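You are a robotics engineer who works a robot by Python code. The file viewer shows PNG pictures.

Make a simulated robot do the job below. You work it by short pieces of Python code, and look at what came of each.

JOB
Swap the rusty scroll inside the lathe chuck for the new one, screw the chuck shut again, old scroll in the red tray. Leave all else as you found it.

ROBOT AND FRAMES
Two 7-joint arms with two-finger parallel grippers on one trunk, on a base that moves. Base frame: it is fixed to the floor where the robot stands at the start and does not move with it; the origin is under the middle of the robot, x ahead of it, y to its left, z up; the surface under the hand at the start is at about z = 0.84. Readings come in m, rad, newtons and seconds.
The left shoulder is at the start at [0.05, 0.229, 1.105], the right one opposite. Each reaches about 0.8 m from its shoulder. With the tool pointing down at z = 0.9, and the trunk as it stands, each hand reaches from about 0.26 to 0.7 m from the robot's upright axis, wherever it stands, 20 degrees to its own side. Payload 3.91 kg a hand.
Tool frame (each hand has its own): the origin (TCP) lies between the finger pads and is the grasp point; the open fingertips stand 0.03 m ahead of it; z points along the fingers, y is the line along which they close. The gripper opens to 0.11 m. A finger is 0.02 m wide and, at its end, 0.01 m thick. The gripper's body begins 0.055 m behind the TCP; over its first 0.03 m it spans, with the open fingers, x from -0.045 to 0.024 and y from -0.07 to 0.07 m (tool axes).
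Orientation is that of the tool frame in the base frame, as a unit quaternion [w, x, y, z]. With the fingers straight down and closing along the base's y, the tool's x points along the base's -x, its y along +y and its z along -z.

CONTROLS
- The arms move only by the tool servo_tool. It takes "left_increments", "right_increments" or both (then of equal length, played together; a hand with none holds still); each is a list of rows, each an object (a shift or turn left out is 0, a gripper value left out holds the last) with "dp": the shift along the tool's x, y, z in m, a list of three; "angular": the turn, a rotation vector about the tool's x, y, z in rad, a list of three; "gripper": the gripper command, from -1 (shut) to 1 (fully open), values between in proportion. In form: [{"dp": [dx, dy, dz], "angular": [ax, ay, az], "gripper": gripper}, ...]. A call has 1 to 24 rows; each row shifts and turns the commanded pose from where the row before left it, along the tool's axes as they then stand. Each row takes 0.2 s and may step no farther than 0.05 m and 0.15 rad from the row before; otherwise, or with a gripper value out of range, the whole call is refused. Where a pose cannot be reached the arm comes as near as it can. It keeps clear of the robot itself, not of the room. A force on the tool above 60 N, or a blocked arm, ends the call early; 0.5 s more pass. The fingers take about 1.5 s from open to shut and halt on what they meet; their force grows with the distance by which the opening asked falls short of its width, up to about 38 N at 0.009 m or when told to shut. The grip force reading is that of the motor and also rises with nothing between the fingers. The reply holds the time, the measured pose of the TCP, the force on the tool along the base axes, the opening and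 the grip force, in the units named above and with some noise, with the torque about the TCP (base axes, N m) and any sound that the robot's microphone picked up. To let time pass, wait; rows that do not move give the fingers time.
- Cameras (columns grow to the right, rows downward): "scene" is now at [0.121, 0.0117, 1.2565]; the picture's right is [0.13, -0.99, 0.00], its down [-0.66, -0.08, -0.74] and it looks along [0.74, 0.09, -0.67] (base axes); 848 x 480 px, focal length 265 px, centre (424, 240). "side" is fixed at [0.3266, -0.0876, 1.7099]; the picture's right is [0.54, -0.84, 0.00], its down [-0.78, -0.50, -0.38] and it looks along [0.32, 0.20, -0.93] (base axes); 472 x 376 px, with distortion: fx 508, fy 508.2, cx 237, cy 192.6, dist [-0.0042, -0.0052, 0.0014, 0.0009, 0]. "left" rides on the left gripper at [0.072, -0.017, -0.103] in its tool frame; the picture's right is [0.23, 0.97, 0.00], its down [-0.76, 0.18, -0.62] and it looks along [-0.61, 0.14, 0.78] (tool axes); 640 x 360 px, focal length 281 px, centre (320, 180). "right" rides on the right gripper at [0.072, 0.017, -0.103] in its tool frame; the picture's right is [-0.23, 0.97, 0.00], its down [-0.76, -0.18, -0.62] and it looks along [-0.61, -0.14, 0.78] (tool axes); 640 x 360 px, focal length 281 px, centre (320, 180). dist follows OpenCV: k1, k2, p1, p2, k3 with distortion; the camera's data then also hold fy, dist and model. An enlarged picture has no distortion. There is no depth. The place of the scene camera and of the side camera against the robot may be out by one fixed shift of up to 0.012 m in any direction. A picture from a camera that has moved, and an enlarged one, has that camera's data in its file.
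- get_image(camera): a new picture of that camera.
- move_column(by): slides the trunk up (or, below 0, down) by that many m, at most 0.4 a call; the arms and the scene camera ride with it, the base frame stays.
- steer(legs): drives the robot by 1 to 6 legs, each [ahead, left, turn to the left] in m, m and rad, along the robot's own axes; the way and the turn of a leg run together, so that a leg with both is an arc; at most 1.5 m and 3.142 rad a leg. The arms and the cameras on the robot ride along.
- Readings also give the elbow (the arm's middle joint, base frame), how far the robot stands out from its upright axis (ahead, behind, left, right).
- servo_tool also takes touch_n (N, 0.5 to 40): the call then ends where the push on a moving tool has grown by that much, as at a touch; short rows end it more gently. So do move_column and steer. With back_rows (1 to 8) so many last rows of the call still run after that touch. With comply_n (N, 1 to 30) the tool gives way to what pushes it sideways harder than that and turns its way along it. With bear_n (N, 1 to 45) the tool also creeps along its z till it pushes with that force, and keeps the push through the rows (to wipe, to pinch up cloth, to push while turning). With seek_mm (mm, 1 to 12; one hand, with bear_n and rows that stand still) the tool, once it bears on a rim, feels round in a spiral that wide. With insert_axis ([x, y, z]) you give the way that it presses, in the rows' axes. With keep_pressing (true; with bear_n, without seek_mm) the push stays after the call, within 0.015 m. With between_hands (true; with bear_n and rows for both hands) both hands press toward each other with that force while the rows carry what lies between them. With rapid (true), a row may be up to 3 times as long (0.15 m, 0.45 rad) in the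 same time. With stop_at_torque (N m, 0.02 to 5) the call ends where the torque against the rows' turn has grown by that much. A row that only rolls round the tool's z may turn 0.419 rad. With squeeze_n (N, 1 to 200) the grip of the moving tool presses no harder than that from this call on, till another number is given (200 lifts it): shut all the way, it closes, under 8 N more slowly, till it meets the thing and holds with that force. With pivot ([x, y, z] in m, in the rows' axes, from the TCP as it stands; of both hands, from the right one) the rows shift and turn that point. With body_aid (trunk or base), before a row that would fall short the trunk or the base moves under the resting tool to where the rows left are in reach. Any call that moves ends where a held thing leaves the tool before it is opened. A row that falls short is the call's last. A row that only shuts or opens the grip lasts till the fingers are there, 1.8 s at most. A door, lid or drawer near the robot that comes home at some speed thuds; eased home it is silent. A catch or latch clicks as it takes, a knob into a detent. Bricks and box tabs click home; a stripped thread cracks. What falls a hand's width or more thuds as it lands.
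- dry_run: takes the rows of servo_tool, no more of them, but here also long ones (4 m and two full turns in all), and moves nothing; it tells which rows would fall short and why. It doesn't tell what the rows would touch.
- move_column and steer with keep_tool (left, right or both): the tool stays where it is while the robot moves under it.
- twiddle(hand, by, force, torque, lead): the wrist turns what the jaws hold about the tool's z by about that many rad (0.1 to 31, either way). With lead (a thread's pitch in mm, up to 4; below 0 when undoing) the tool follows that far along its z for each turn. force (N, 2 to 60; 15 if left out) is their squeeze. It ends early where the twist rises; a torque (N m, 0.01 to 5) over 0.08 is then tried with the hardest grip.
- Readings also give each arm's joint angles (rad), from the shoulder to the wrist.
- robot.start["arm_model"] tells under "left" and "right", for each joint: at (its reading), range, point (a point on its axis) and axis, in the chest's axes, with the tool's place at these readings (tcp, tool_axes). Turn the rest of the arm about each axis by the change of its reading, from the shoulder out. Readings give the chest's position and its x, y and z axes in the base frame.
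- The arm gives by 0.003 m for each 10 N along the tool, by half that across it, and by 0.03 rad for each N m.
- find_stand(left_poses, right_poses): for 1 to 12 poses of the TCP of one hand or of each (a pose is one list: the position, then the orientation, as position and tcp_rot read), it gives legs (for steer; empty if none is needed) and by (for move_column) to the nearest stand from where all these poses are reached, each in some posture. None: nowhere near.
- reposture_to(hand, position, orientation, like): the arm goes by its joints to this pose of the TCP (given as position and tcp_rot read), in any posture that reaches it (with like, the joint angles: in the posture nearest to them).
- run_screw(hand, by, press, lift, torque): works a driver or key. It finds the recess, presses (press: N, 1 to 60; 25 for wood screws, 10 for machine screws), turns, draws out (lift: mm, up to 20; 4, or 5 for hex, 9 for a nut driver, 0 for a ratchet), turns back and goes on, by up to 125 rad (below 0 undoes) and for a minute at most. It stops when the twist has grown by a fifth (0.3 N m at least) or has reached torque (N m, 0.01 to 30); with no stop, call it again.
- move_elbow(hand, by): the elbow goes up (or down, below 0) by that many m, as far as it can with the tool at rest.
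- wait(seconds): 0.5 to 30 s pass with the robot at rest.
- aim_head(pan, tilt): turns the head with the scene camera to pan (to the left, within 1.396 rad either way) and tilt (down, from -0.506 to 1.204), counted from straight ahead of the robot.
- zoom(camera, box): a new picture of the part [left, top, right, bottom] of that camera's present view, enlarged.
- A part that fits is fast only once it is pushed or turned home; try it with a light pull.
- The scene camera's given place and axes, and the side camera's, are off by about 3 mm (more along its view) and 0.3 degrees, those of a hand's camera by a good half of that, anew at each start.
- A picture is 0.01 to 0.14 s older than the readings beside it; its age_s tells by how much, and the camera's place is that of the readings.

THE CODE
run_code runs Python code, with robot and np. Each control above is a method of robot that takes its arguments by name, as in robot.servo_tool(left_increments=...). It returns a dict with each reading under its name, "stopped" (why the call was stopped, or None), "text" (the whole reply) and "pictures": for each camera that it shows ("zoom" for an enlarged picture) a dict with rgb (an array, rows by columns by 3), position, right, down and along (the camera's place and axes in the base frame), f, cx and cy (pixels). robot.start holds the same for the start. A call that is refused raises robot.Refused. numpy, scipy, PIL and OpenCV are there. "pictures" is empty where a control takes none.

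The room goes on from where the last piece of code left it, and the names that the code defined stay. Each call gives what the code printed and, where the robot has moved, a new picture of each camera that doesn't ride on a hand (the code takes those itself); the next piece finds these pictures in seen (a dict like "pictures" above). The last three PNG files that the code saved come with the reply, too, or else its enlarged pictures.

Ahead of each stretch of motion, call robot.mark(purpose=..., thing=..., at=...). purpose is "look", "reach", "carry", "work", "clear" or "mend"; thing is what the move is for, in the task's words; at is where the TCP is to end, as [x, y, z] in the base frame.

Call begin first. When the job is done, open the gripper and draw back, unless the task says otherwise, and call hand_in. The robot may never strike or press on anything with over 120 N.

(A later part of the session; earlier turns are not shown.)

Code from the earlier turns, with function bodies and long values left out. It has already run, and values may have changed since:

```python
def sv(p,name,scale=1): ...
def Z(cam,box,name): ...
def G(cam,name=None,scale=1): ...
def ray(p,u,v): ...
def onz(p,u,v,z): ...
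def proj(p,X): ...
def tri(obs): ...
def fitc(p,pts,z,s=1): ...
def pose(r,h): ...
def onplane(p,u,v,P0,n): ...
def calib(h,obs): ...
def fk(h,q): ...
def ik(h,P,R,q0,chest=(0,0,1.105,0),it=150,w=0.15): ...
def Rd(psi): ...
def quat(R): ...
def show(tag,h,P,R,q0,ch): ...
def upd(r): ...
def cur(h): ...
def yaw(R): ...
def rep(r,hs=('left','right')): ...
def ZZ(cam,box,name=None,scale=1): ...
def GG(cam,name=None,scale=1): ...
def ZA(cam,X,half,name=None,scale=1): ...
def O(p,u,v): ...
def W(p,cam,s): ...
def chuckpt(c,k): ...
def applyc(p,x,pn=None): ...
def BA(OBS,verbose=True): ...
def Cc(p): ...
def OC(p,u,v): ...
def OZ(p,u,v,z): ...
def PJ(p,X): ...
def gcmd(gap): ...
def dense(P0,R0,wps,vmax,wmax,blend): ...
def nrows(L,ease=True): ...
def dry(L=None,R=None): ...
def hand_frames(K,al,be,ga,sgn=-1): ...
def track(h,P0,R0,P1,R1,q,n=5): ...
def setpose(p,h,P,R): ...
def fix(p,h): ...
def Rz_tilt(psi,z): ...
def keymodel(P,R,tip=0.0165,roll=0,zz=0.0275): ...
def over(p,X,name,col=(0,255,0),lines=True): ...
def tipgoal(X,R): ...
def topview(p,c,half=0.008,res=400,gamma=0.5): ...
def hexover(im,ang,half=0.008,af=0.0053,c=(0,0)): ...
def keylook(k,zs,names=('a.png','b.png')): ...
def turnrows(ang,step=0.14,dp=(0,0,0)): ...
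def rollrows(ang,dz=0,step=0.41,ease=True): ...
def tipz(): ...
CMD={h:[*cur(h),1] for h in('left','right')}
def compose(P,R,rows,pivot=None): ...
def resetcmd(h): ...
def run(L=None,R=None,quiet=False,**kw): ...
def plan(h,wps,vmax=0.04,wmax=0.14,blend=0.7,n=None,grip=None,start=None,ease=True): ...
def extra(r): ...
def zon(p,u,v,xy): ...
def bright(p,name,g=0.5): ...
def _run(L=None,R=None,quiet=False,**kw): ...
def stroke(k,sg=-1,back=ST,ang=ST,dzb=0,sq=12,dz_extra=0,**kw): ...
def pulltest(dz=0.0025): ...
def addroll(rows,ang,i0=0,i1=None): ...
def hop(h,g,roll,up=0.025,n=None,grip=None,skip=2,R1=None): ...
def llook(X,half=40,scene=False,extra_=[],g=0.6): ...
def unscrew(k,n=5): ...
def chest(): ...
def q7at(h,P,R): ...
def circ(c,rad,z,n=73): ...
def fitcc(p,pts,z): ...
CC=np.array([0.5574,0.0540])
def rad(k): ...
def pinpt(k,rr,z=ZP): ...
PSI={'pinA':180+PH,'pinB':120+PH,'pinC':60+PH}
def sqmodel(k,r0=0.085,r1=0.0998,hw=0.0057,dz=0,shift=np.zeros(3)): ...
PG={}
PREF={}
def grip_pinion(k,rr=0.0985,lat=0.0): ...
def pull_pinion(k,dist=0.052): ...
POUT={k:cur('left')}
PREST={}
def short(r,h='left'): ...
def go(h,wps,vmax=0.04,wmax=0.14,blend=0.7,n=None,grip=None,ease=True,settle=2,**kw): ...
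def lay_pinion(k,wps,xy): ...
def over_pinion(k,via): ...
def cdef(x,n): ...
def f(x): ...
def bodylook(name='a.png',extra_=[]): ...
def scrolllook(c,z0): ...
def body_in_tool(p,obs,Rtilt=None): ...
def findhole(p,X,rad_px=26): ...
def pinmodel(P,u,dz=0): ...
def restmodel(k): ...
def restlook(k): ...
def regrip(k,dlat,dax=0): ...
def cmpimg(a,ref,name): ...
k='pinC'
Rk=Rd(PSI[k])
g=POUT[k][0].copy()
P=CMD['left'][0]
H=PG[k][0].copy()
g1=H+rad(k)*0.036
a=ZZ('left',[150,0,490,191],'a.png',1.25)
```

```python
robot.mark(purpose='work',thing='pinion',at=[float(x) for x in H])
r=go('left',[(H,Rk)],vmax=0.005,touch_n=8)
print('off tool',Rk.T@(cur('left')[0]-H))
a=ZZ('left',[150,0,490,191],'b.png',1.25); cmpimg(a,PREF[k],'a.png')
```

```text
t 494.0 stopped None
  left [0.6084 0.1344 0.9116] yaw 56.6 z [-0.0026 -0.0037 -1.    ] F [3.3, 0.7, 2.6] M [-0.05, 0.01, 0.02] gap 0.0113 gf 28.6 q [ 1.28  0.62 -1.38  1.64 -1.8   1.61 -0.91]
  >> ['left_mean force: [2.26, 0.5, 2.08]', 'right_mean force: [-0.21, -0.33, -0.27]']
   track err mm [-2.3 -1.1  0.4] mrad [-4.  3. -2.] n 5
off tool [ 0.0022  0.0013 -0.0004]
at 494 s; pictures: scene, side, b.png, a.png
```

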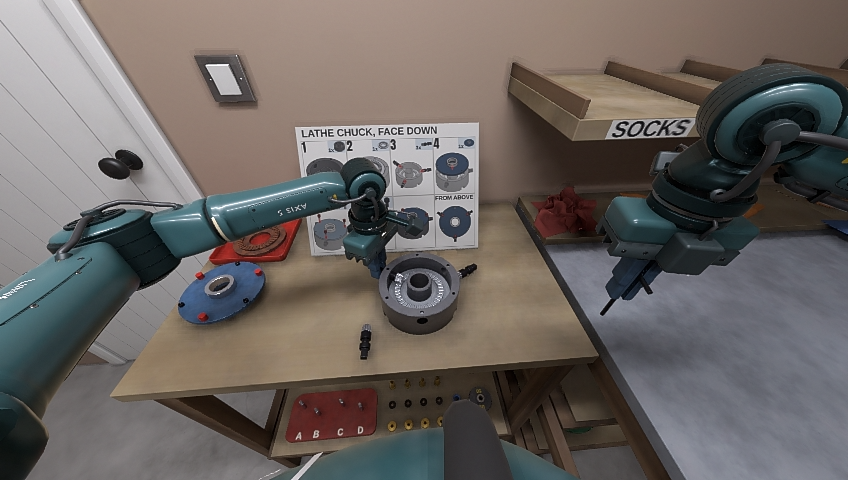

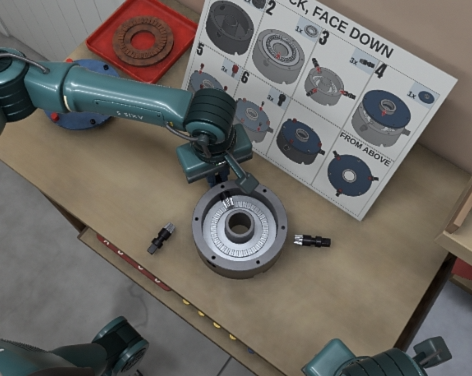

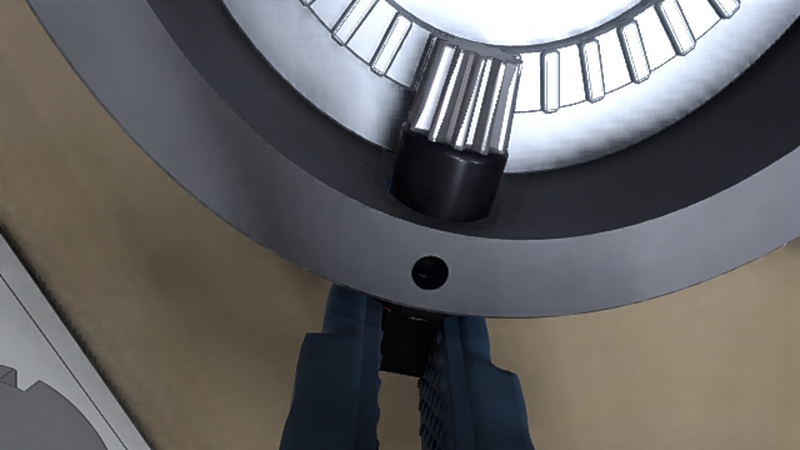

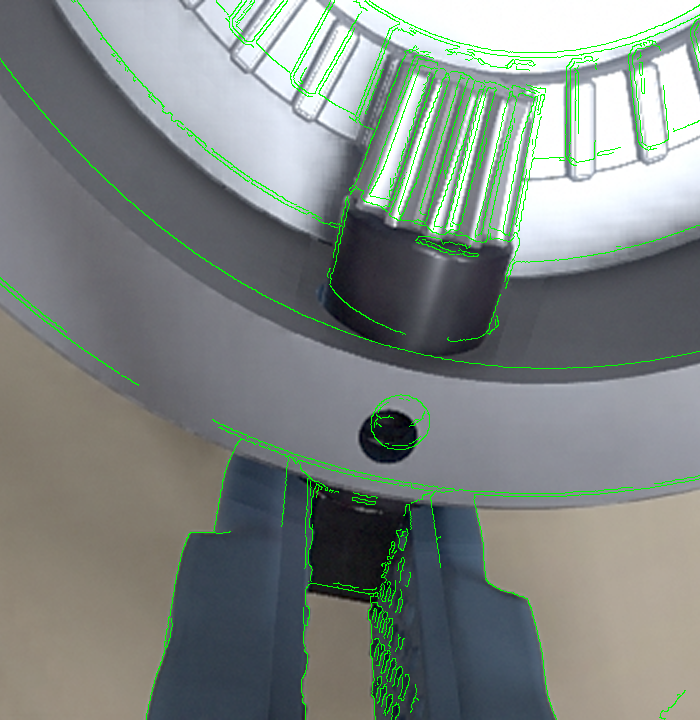

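```python
P=CMD['left'][0].copy()
robot.mark(purpose='clear',thing='pinion',at=[float(P[0]),float(P[1]),0.955])
r=run(L=[{'gripper':gcmd(0.026)}],quiet=True); short(r)
resetcmd('left'); P,R0=CMD['left'][:2]
k='pinB'; Rk=Rd(PSI[k]); g=PREST[k][0]+Rk[:,1]*(-0.0015)
robot.mark(purpose='reach',thing='pinion',at=[float(x) for x in g])
wps=[(P+[0,0,0.028]+rad('pinC')*0.002,R0),(np.array([0.612,0.10,0.962]),Rd(68)),(np.array([0.622,-0.05,0.962]),Rd(112)),(g+[0,0,0.06],Rk),(g+[0,0,0.028],Rk)]
rows=plan('left',wps,vmax=0.035)
print(len(rows)); 
r=run(L=rows+[{}]*2)
A=restlook(k)
ZA('side',pinpt('pinC',0.07),40,'b.png',1.3);
```

```text
  t 495.4  [0.6083 0.1343 0.9115] yaw 56 F [0.6, -0.2, 0.9] M [0.04, 0.01, 0.01] gap 0.0266 q7 -0.909 ['left_mean force: [0.02, -0.08, 0.02]']
12
t 498.4 stopped None
  left [ 0.63   -0.083   0.9006] yaw 116.9 z [ 0.0055  0.0013 -1.    ] F [0.0, 0.4, 1.1] M [0.0, 0.0, 0.0] gap 0.0266 gf 0.1 q [ 1.36 -0.17 -1.39  0.69 -1.88  1.54  0.  ]
  >> ['left_mean force: [0.04, -0.25, -0.54]', 'right_mean force: [-0.02, 0.01, -0.29]']
   track err mm [ 3.7  4.3 -1.5] mrad [ 1. -6.  4.] n 1
pred [[397.0, 227.0]]  in tool [-0.0169  0.006   0.0523]
at 498 s; pictures: scene, side, a.png, b.png
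```

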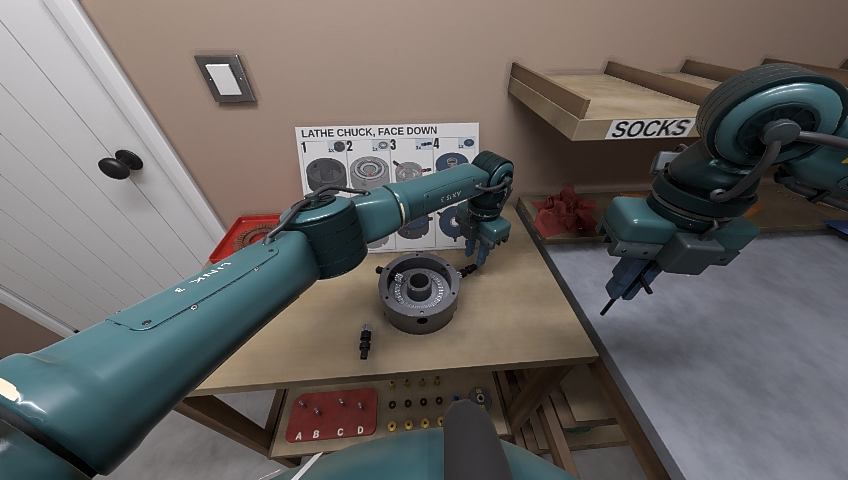

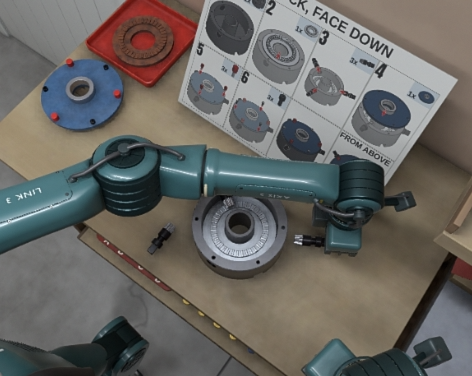

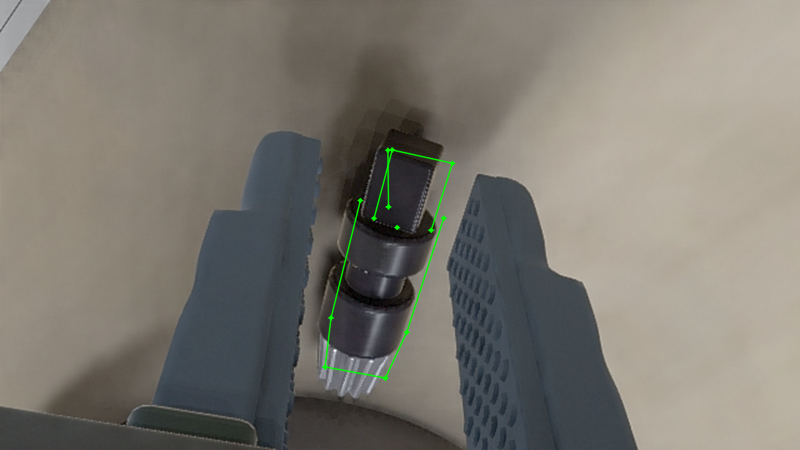

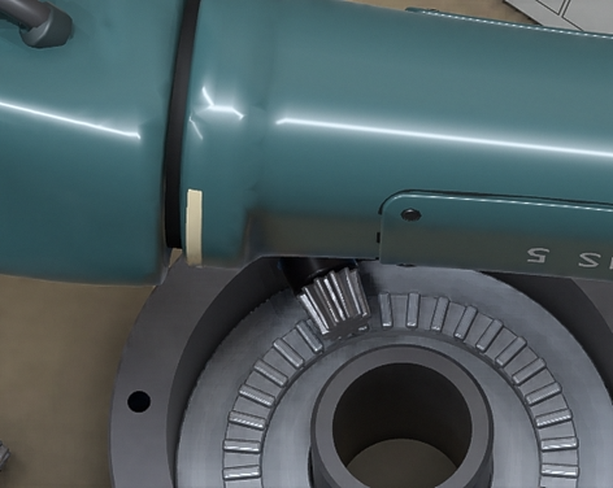

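```python
r=upd(robot.get_image(camera='left')); print(cur('left')[0], CMD['left'][0])
g=PREST[k][0]+Rk[:,1]*(-0.0023)
resetcmd('left')
r=go('left',[(g+[0,0,0.014],Rk),(g+[0,0,0.0003],Rk)],vmax=0.008,quiet=False); print('   off',Rk.T@(cur('left')[0]-g))
box=[150,60,490,251]
a=ZZ('left',box,'b.png',1.25); cmpimg(a,PREF[k+'out'],'a.png')
```

```text
[ 0.63   -0.083   0.9006] [ 0.6282 -0.0852  0.9013]
t 499.9 stopped None
  left [ 0.6265 -0.0889  0.8731] yaw 116.9 z [ 0.0055  0.0013 -1.    ] F [-0.9, 0.5, -0.5] M [-0.01, -0.03, -0.01] gap 0.0266 gf 0.1 q [ 1.32 -0.2  -1.41  0.63 -1.89  1.49 -0.02]
  >> ['left_mean force: [0.18, -0.15, 0.4]', 'right_mean force: [0.29, -0.12, 0.23]']
   track err mm [-0.6 -1.9 -1.3] mrad [ 1. -6.  4.] n 1
   off [0.0015 0.0014 0.001 ]
at 500 s; pictures: scene, side, b.png, a.png
```

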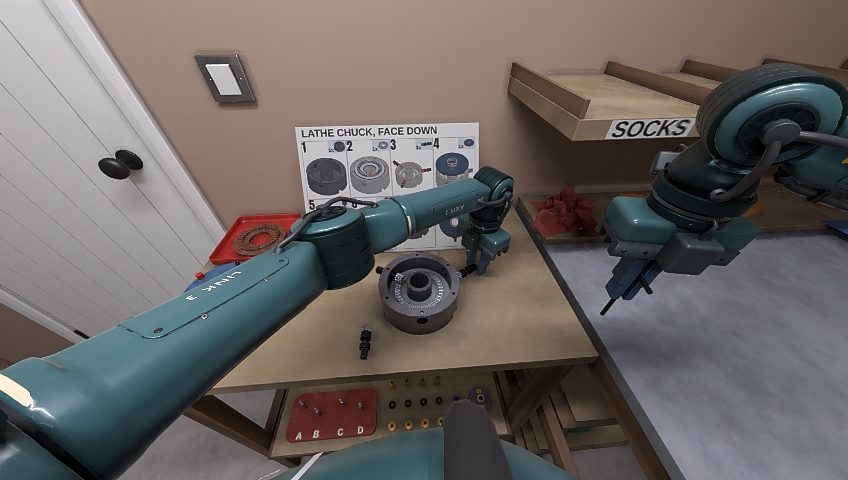

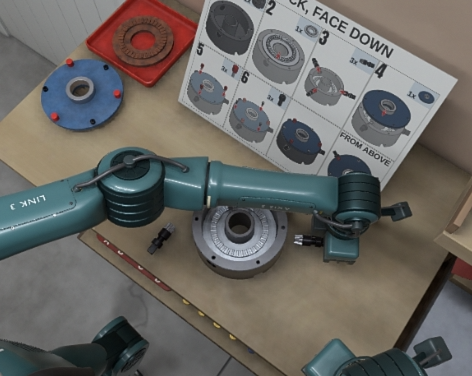

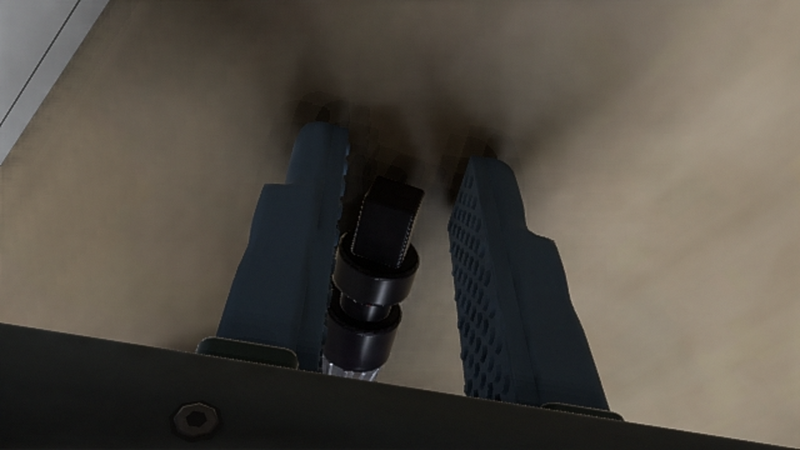

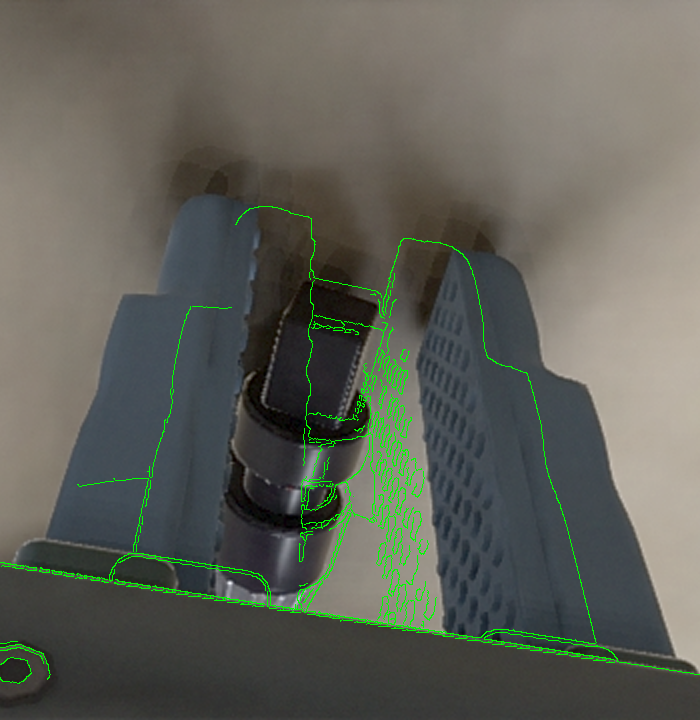

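```python
r=run(L=[{'gripper':-1}],squeeze_n=30,quiet=True); short(r)
a=ZZ('left',box,'b.png',1.25); cmpimg(a,PREF[k+'out'],'a.png'); sv(PREF['pinB'],'c.png',1.25)
```

```text
t 500.9  [ 0.6267 -0.089   0.8732] yaw 117 F [-0.2, -0.8, 0.3] M [-0.01, 0.0, -0.04] gap 0.0114 q7 -0.028 ['left_mean force: [-0.24, -0.09, 0.26]']
at 501 s; pictures: scene, side, b.png, a.png, c.png
```

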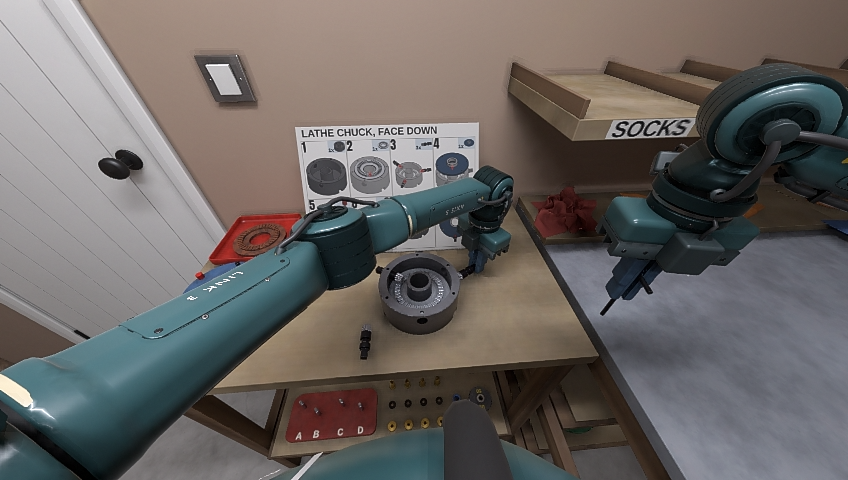

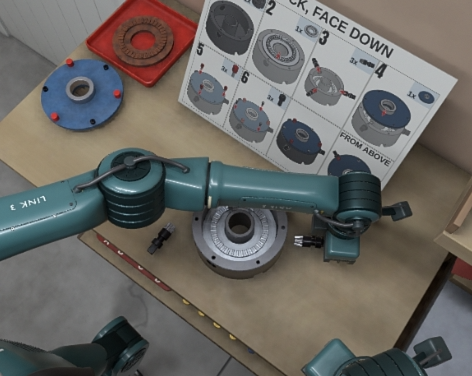

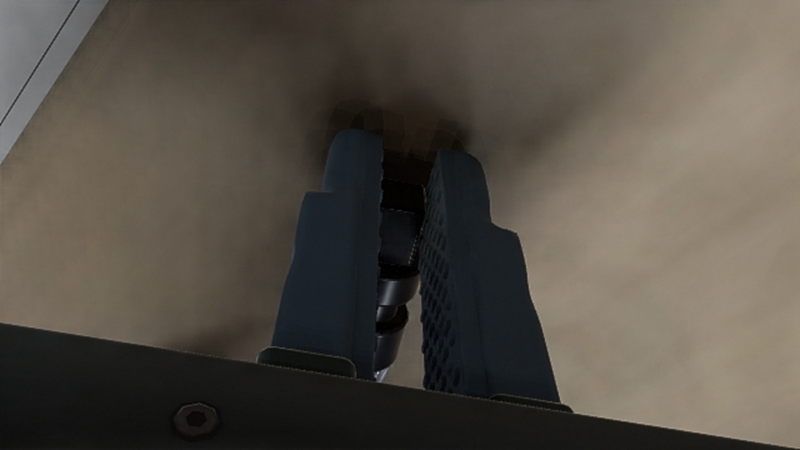

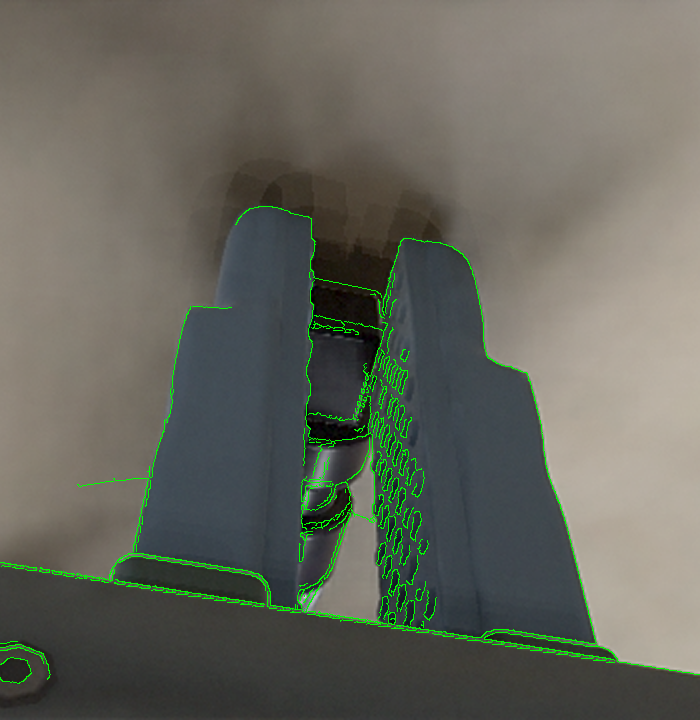

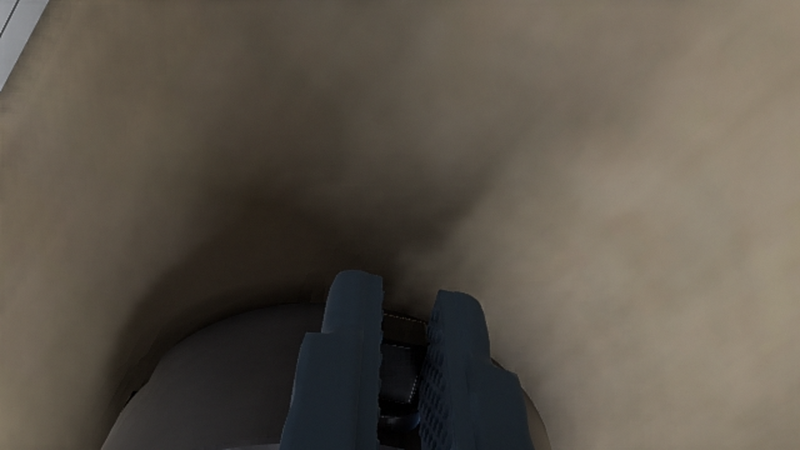

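```python
H=PG[k][0].copy(); H[2]=0.9141
robot.mark(purpose='carry',thing='pinion',at=[float(x) for x in H])
P=CMD['left'][0]; g1=H+rad(k)*0.047
r=go('left',[(P+[0,0,0.022],Rk),(H+rad(k)*0.053,Rk),(g1,Rk)],vmax=0.011)
print('off tool',Rk.T@(cur('left')[0]-g1))
p=ZA('side',pinpt(k,0.08),30,None,1.6); over(p,[np.array([pinpt(k,0.03),pinpt(k,0.16)]),np.array([pinpt(k,0.072,0.9041)])],'a.png')
p=ZA('scene',pinpt(k,0.08),24,None,1.2); over(p,[np.array([pinpt(k,0.03),pinpt(k,0.16)]),np.array([pinpt(k,0.072,0.9041)])],'b.png')
a=ZZ('left',[150,100,490,291],'c.png',1.25)
```

```text
t 502.6 stopped None
  left [ 0.6228 -0.0788  0.9151] yaw 116.9 z [-0.0024  0.0038 -1.    ] F [-0.7, -0.5, -1.0] M [-0.02, -0.03, 0.0] gap 0.0114 gf 26.3 q [ 1.37 -0.12 -1.38  0.79 -1.86  1.58  0.05]
  >> ['left_mean force: [0.05, 0.33, -0.93]', 'right_mean force: [-0.38, 0.27, -0.58]']
   track err mm [ 0.2 -1.   1. ] mrad [4. 2. 4.] n 2
off tool [ 0.001   0.0003 -0.001 ]
at 503 s; pictures: scene, side, a.png, b.png, c.png
```

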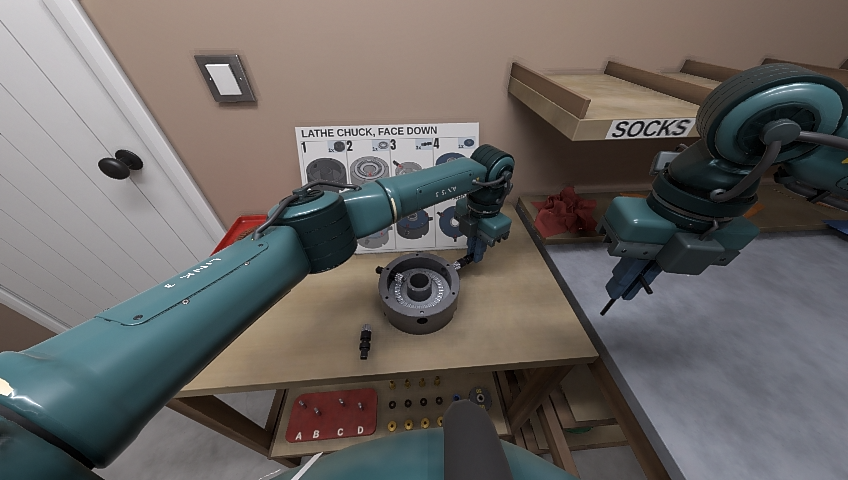

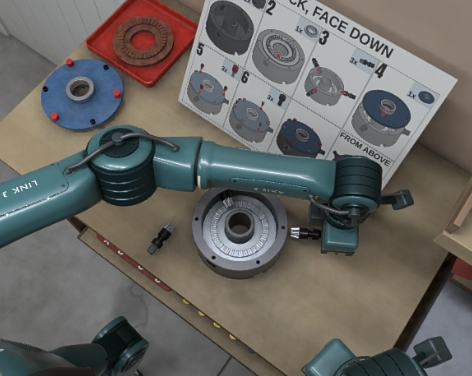

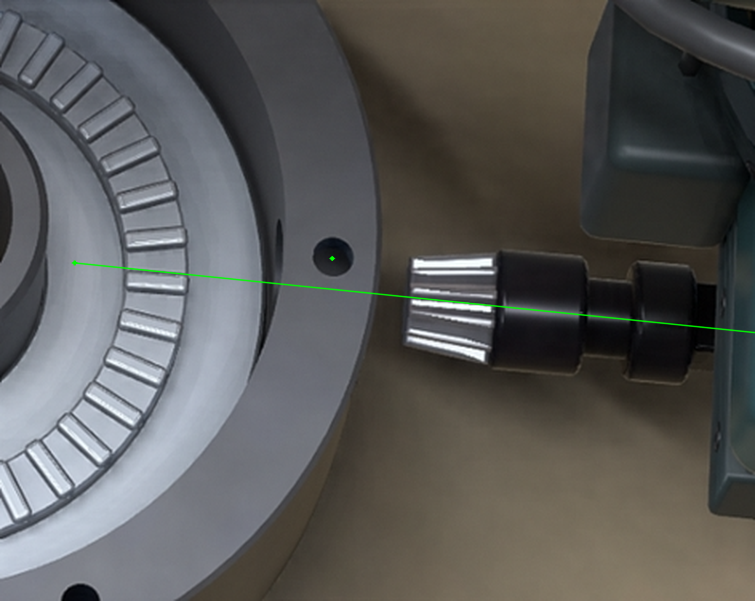

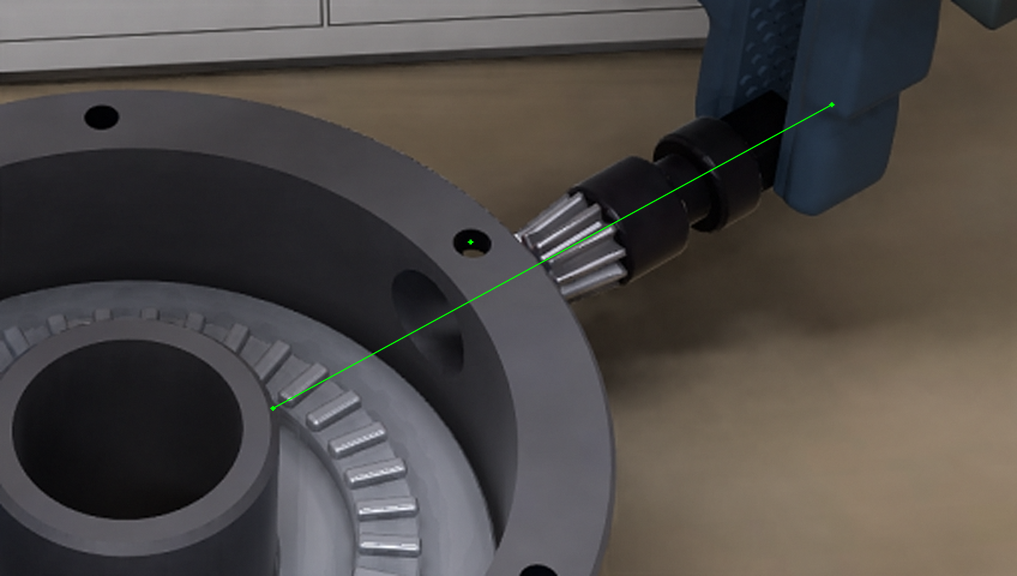

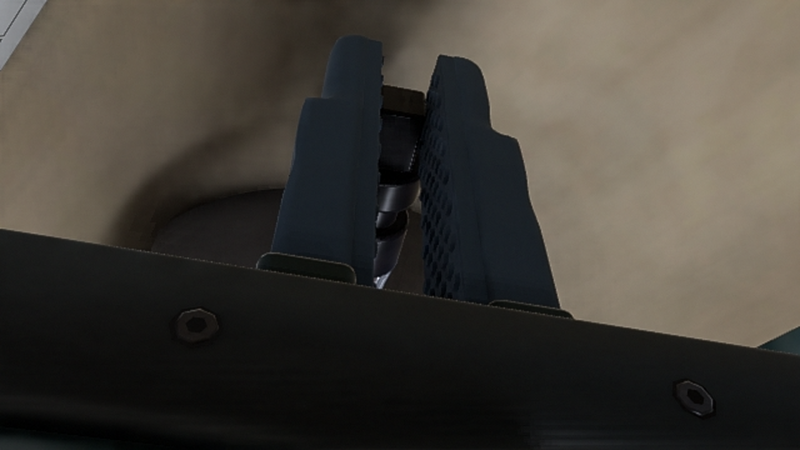

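```python
p=ZA('side',pinpt(k,0.08),30,None,1.6)
rs=np.linspace(0.02,0.17,1501); uv=np.array([PJ(p,pinpt(k,x))[0] for x in rs])
f=lambda u: float(np.interp(u,uv[:,0],rs))
print('tip',f(406),'groove',f(584),f(629),'collar end',f(692))
gc=(f(584)+f(629))/2; trav=gc-0.072; print('travel',trav)
Pm=cur('left')[0]; Hn=CMD['left'][0]-rad(k)*(trav+ (Pm-CMD['left'][0])@rad(k)); Hn[2]=0.9144
print(Hn,H)
```

```text
tip 0.08574363063722477 groove 0.11557436329547328 0.12310273394985137 collar end 0.13363358572104983
travel 0.04733854862266233
[ 0.6011 -0.0352  0.9144] [ 0.6015 -0.0358  0.9141]
at 503 s; pictures: 520_zoom.png
```

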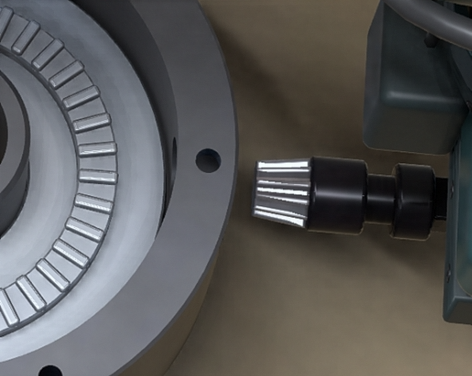

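```python
robot.mark(purpose='work',thing='pinion',at=[float(x) for x in Hn])
r=go('left',[(Hn,Rk)],vmax=0.005,touch_n=8)
print('off tool',Rk.T@(cur('left')[0]-Hn))
p=ZA('side',pinpt(k,0.06),30,None,1.6); over(p,[np.array([pinpt(k,0.0384),pinpt(k,0.101)]),np.array([pinpt(k,0.072,0.9041)])],'a.png')
p=ZA('scene',pinpt(k,0.07),24,None,1.2); over(p,[np.array([pinpt(k,0.0384),pinpt(k,0.101)]),np.array([pinpt(k,0.072,0.9041)])],'b.png')
a=ZZ('left',[150,0,490,191],None,1.25); cmpimg(a,PREF[k],'c.png')
```

```text
t 504.7 stopped stopped in row 8 (left hand): the force on the tool changed by as much as was asked; the commanded pose now lies on the row's line, as far along as the tool got
  left [ 0.6134 -0.061   0.9139] yaw 116.4 z [-0.0006  0.0028 -1.    ] F [2.5, -0.8, -2.2] M [-0.07, -0.05, -0.12] gap 0.0114 gf 26.4 q [ 1.35 -0.02 -1.39  0.97 -1.86  1.6   0.12]
off tool [0.0285 0.0006 0.0005]
at 505 s; pictures: scene, side, a.png, b.png, c.png
```

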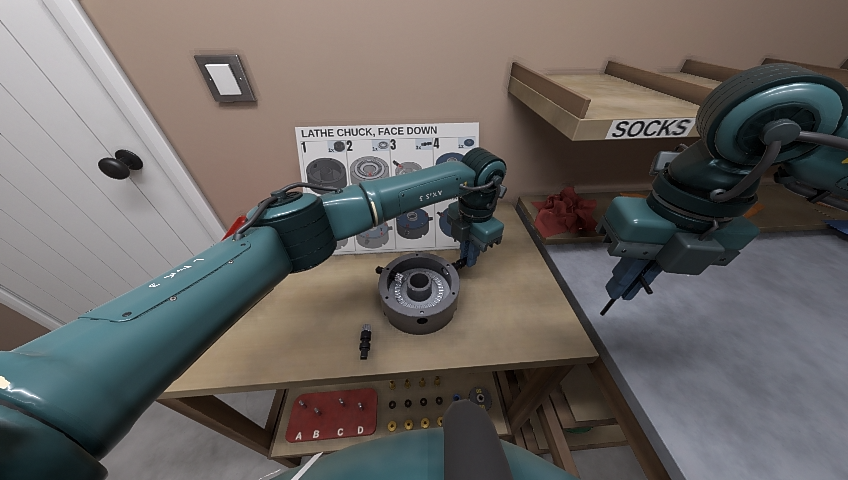

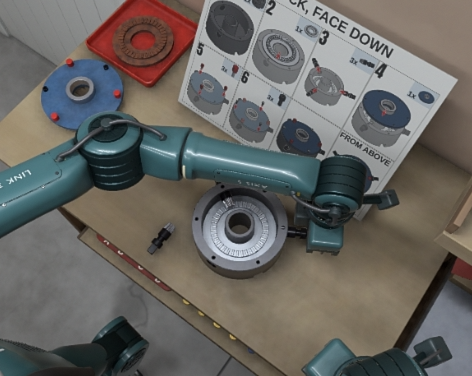

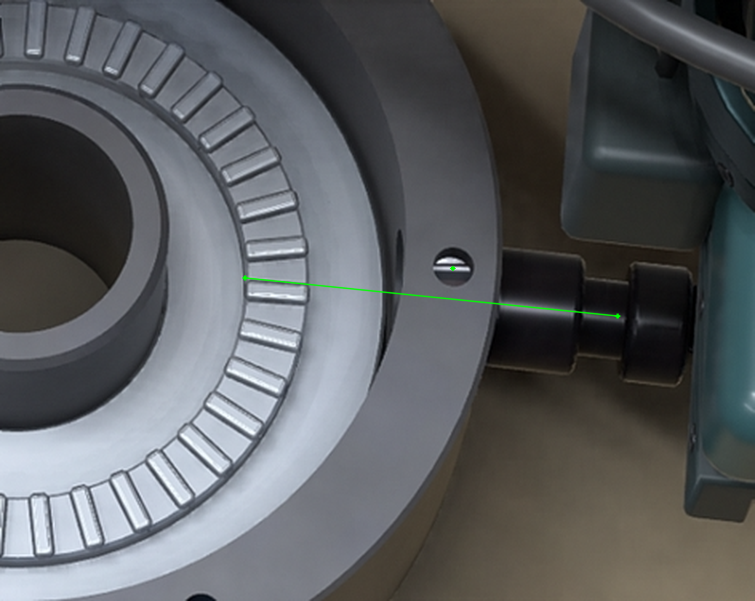

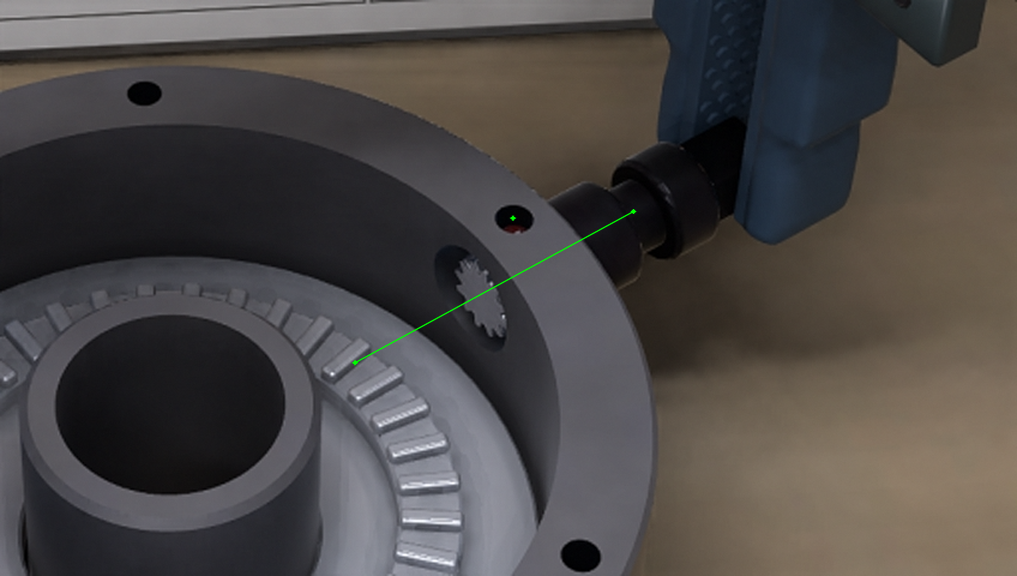

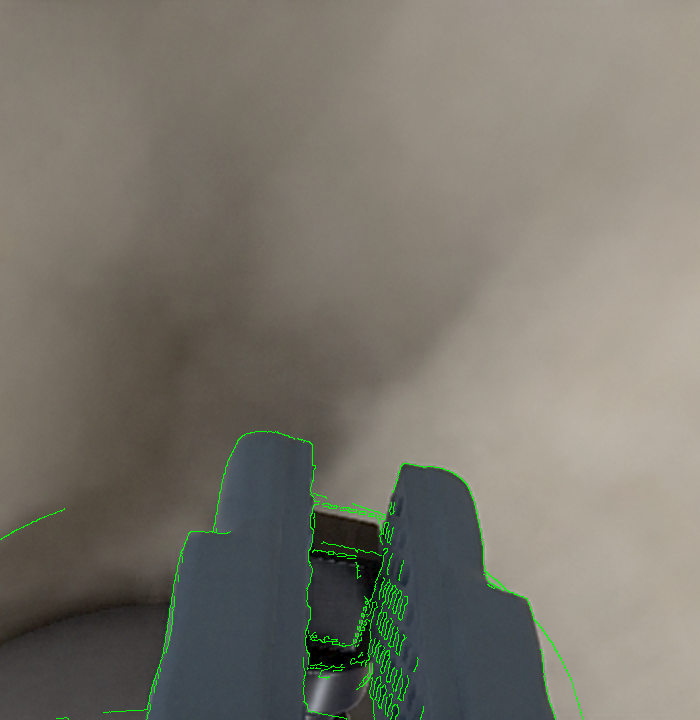

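```python
P=CMD['left'][0].copy(); d=-Rk[:,1]*0.0011+np.array([0,0,-0.0003])
r=go('left',[(P+d+rad(k)*0.0005,Rk)],vmax=0.002,settle=1,quiet=True); short(r)
P=CMD['left'][0].copy(); Hn2=P-rad(k)*((P-Hn)@rad(k))
r=go('left',[(Hn2,Rk)],vmax=0.004,touch_n=10)
print('off tool',Rk.T@(cur('left')[0]-Hn))
def pinchk(k):
    p=ZA('side',pinpt(k,0.06),30,None,1.6); over(p,[np.array([pinpt(k,0.0384),pinpt(k,0.101)]),np.array([pinpt(k,0.072,0.9041)])],'a.png')
    p=ZA('scene',pinpt(k,0.07),24,None,1.2); over(p,[np.array([pinpt(k,0.0384),pinpt(k,0.101)]),np.array([pinpt(k,0.072,0.9041)])],'b.png')
    a=ZZ('left',[150,0,490,191],None,1.25); cmpimg(a,PREF[k],'c.png')
pinchk(k)
```

```text
t 505.1  [ 0.6138 -0.0605  0.9138] yaw 117 F [1.5, -1.6, 0.1] M [-0.04, -0.02, -0.03] gap 0.0114 q7 0.126 []
t 506.3 stopped stopped in row 3 (left hand): the force on the tool changed by as much as was asked; the commanded pose now lies on the row's line, as far along as the tool got
  left [ 0.6131 -0.0594  0.9144] yaw 116.6 z [ 0.0034 -0.0021 -1.    ] F [1.0, 0.5, 0.2] M [0.03, 0.0, -0.06] gap 0.0114 gf 26.0 q [ 1.35 -0.01 -1.39  0.99 -1.86  1.6   0.13]
off tool [0.027  0.0001 0.    ]
at 506 s; pictures: scene, side, a.png, b.png, c.png
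```

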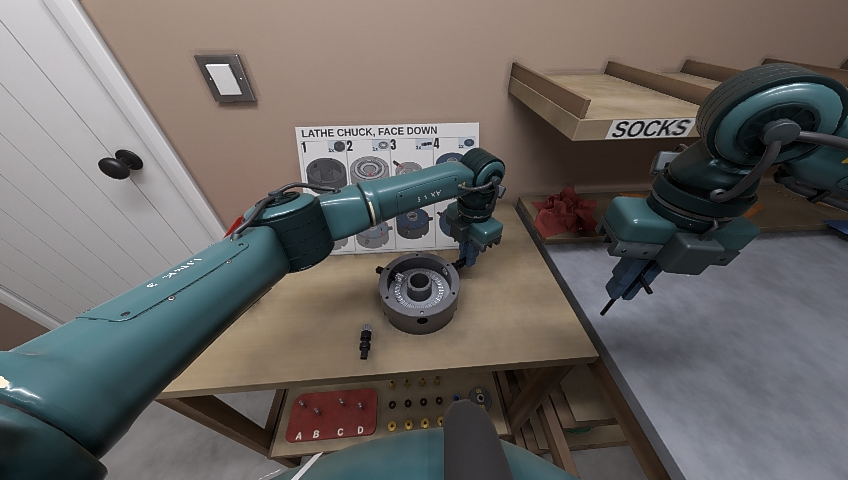

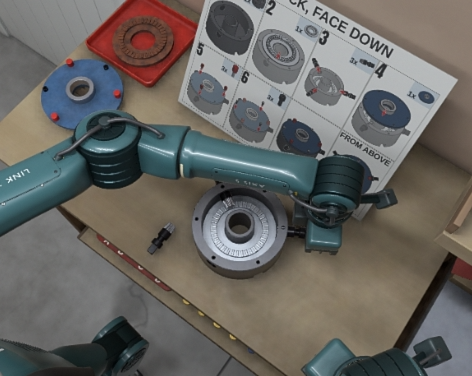

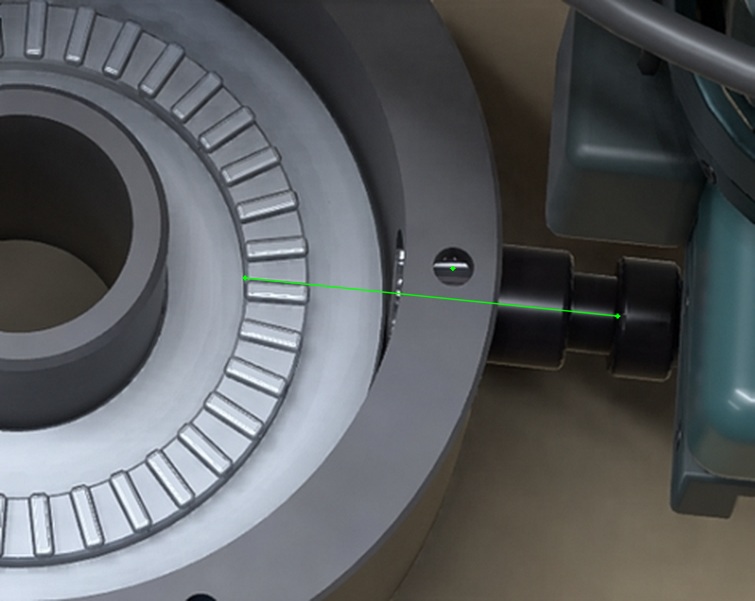

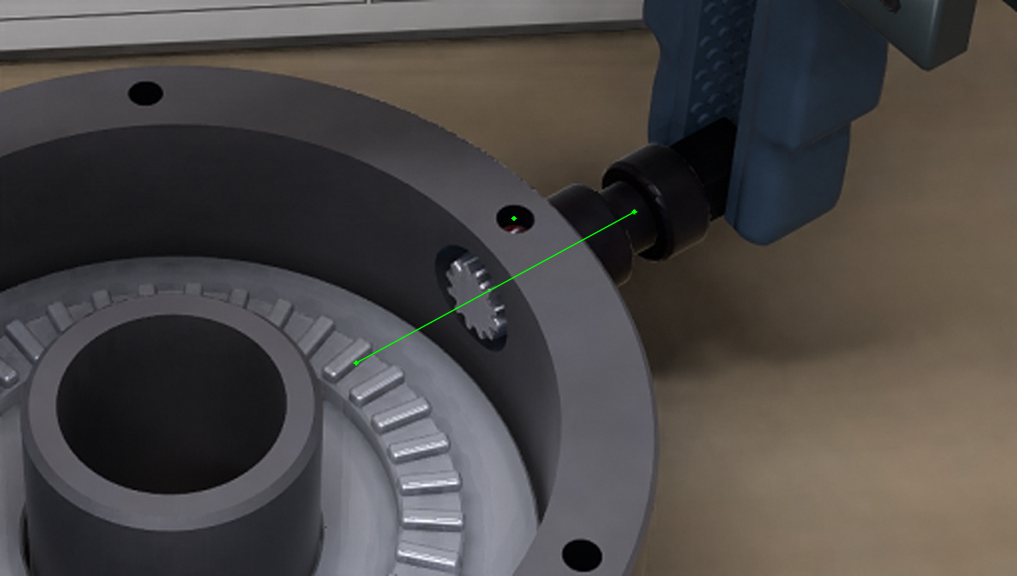

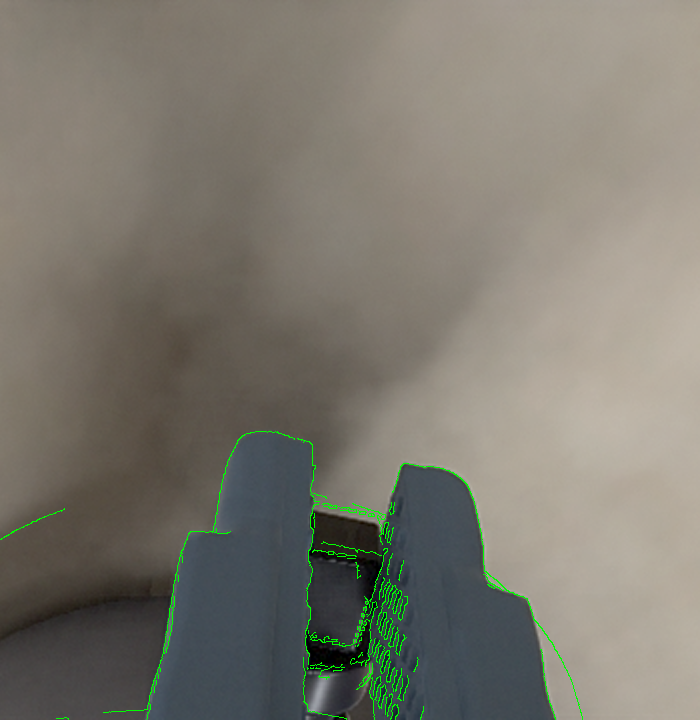

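```python
r=run(L=[{'dp':[-0.0008,0,0]},{'dp':[-0.0007,0,0]},{},{},{}])
P,R=cur('left'); print('off',Rk.T@(P-Hn)); print('F tool',R.T@np.array(r['left_wrist_force']),'M tool',R.T@np.array(r['left_moment']))
print([ (kk,r[kk]) for kk in r if 'mean' in kk])
```

```text
t 507.4 stopped None
  left [ 0.6124 -0.058   0.9137] yaw 117.0 z [-0.0027 -0.0007 -1.    ] F [0.1, 0.8, 0.5] M [0.04, 0.0, -0.09] gap 0.0114 gf 26.4 q [ 1.35 -0.01 -1.39  0.99 -1.86  1.6   0.13]
  >> ['left_mean force: [1.83, 0.17, -0.03]', 'right_mean force: [0.08, 0.21, 0.17]']
   track err mm [-0.   0.1 -0.7] mrad [1. 6. 7.] n 1
off [0.0254 0.0001 0.0007]
F tool [-0.668  -0.4506 -0.5008] M tool [ 0.0182 -0.0359  0.0899]
[('left_mean force', [1.83, 0.17, -0.03]), ('right_mean force', [0.08, 0.21, 0.17])]
at 507 s; pictures: scene, side
```

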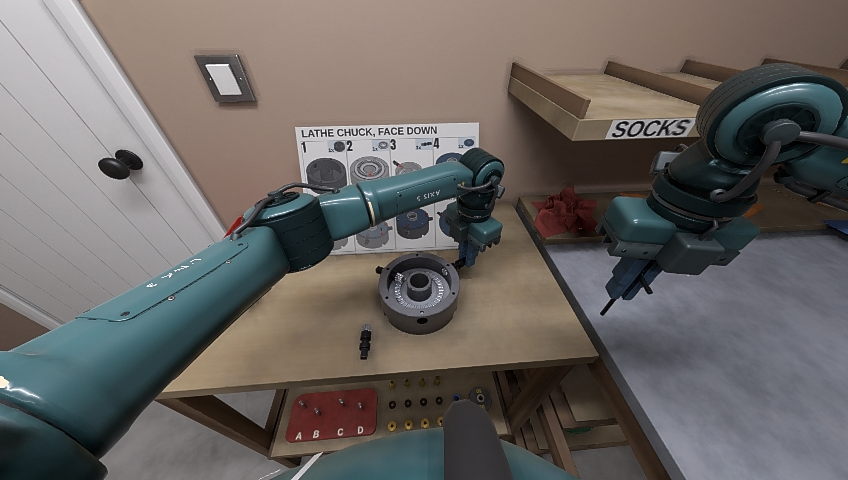

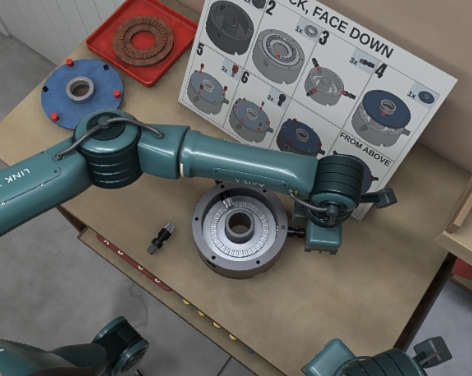

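```python
P=CMD['left'][0].copy(); Hn2=P-rad(k)*((P-Hn)@rad(k))-Rk[:,1]*0.0006
r=go('left',[(P-rad(k)*0.004-Rk[:,1]*0.0005,Rk),(Hn2,Rk)],vmax=0.004,touch_n=14)
print('off tool',Rk.T@(cur('left')[0]-Hn))
pinchk(k)
```

```text
t 509.8 stopped None
  left [ 0.6023 -0.0348  0.9143] yaw 117.1 z [-0.0038 -0.0024 -1.    ] F [-0.5, 0.6, -2.2] M [-0.08, -0.01, 0.01] gap 0.0114 gf 25.5 q [ 1.33  0.09 -1.39  1.16 -1.85  1.62  0.2 ]
  >> ['left_mean force: [-0.49, -0.09, -1.34]', 'right_mean force: [-0.1, -0.27, -0.07]']
   track err mm [0.8 0.2 0.3] mrad [-2.  4.  7.] n 2
off tool [ 0.0001 -0.0013  0.0001]
at 510 s; pictures: scene, side, a.png, b.png, c.png
```

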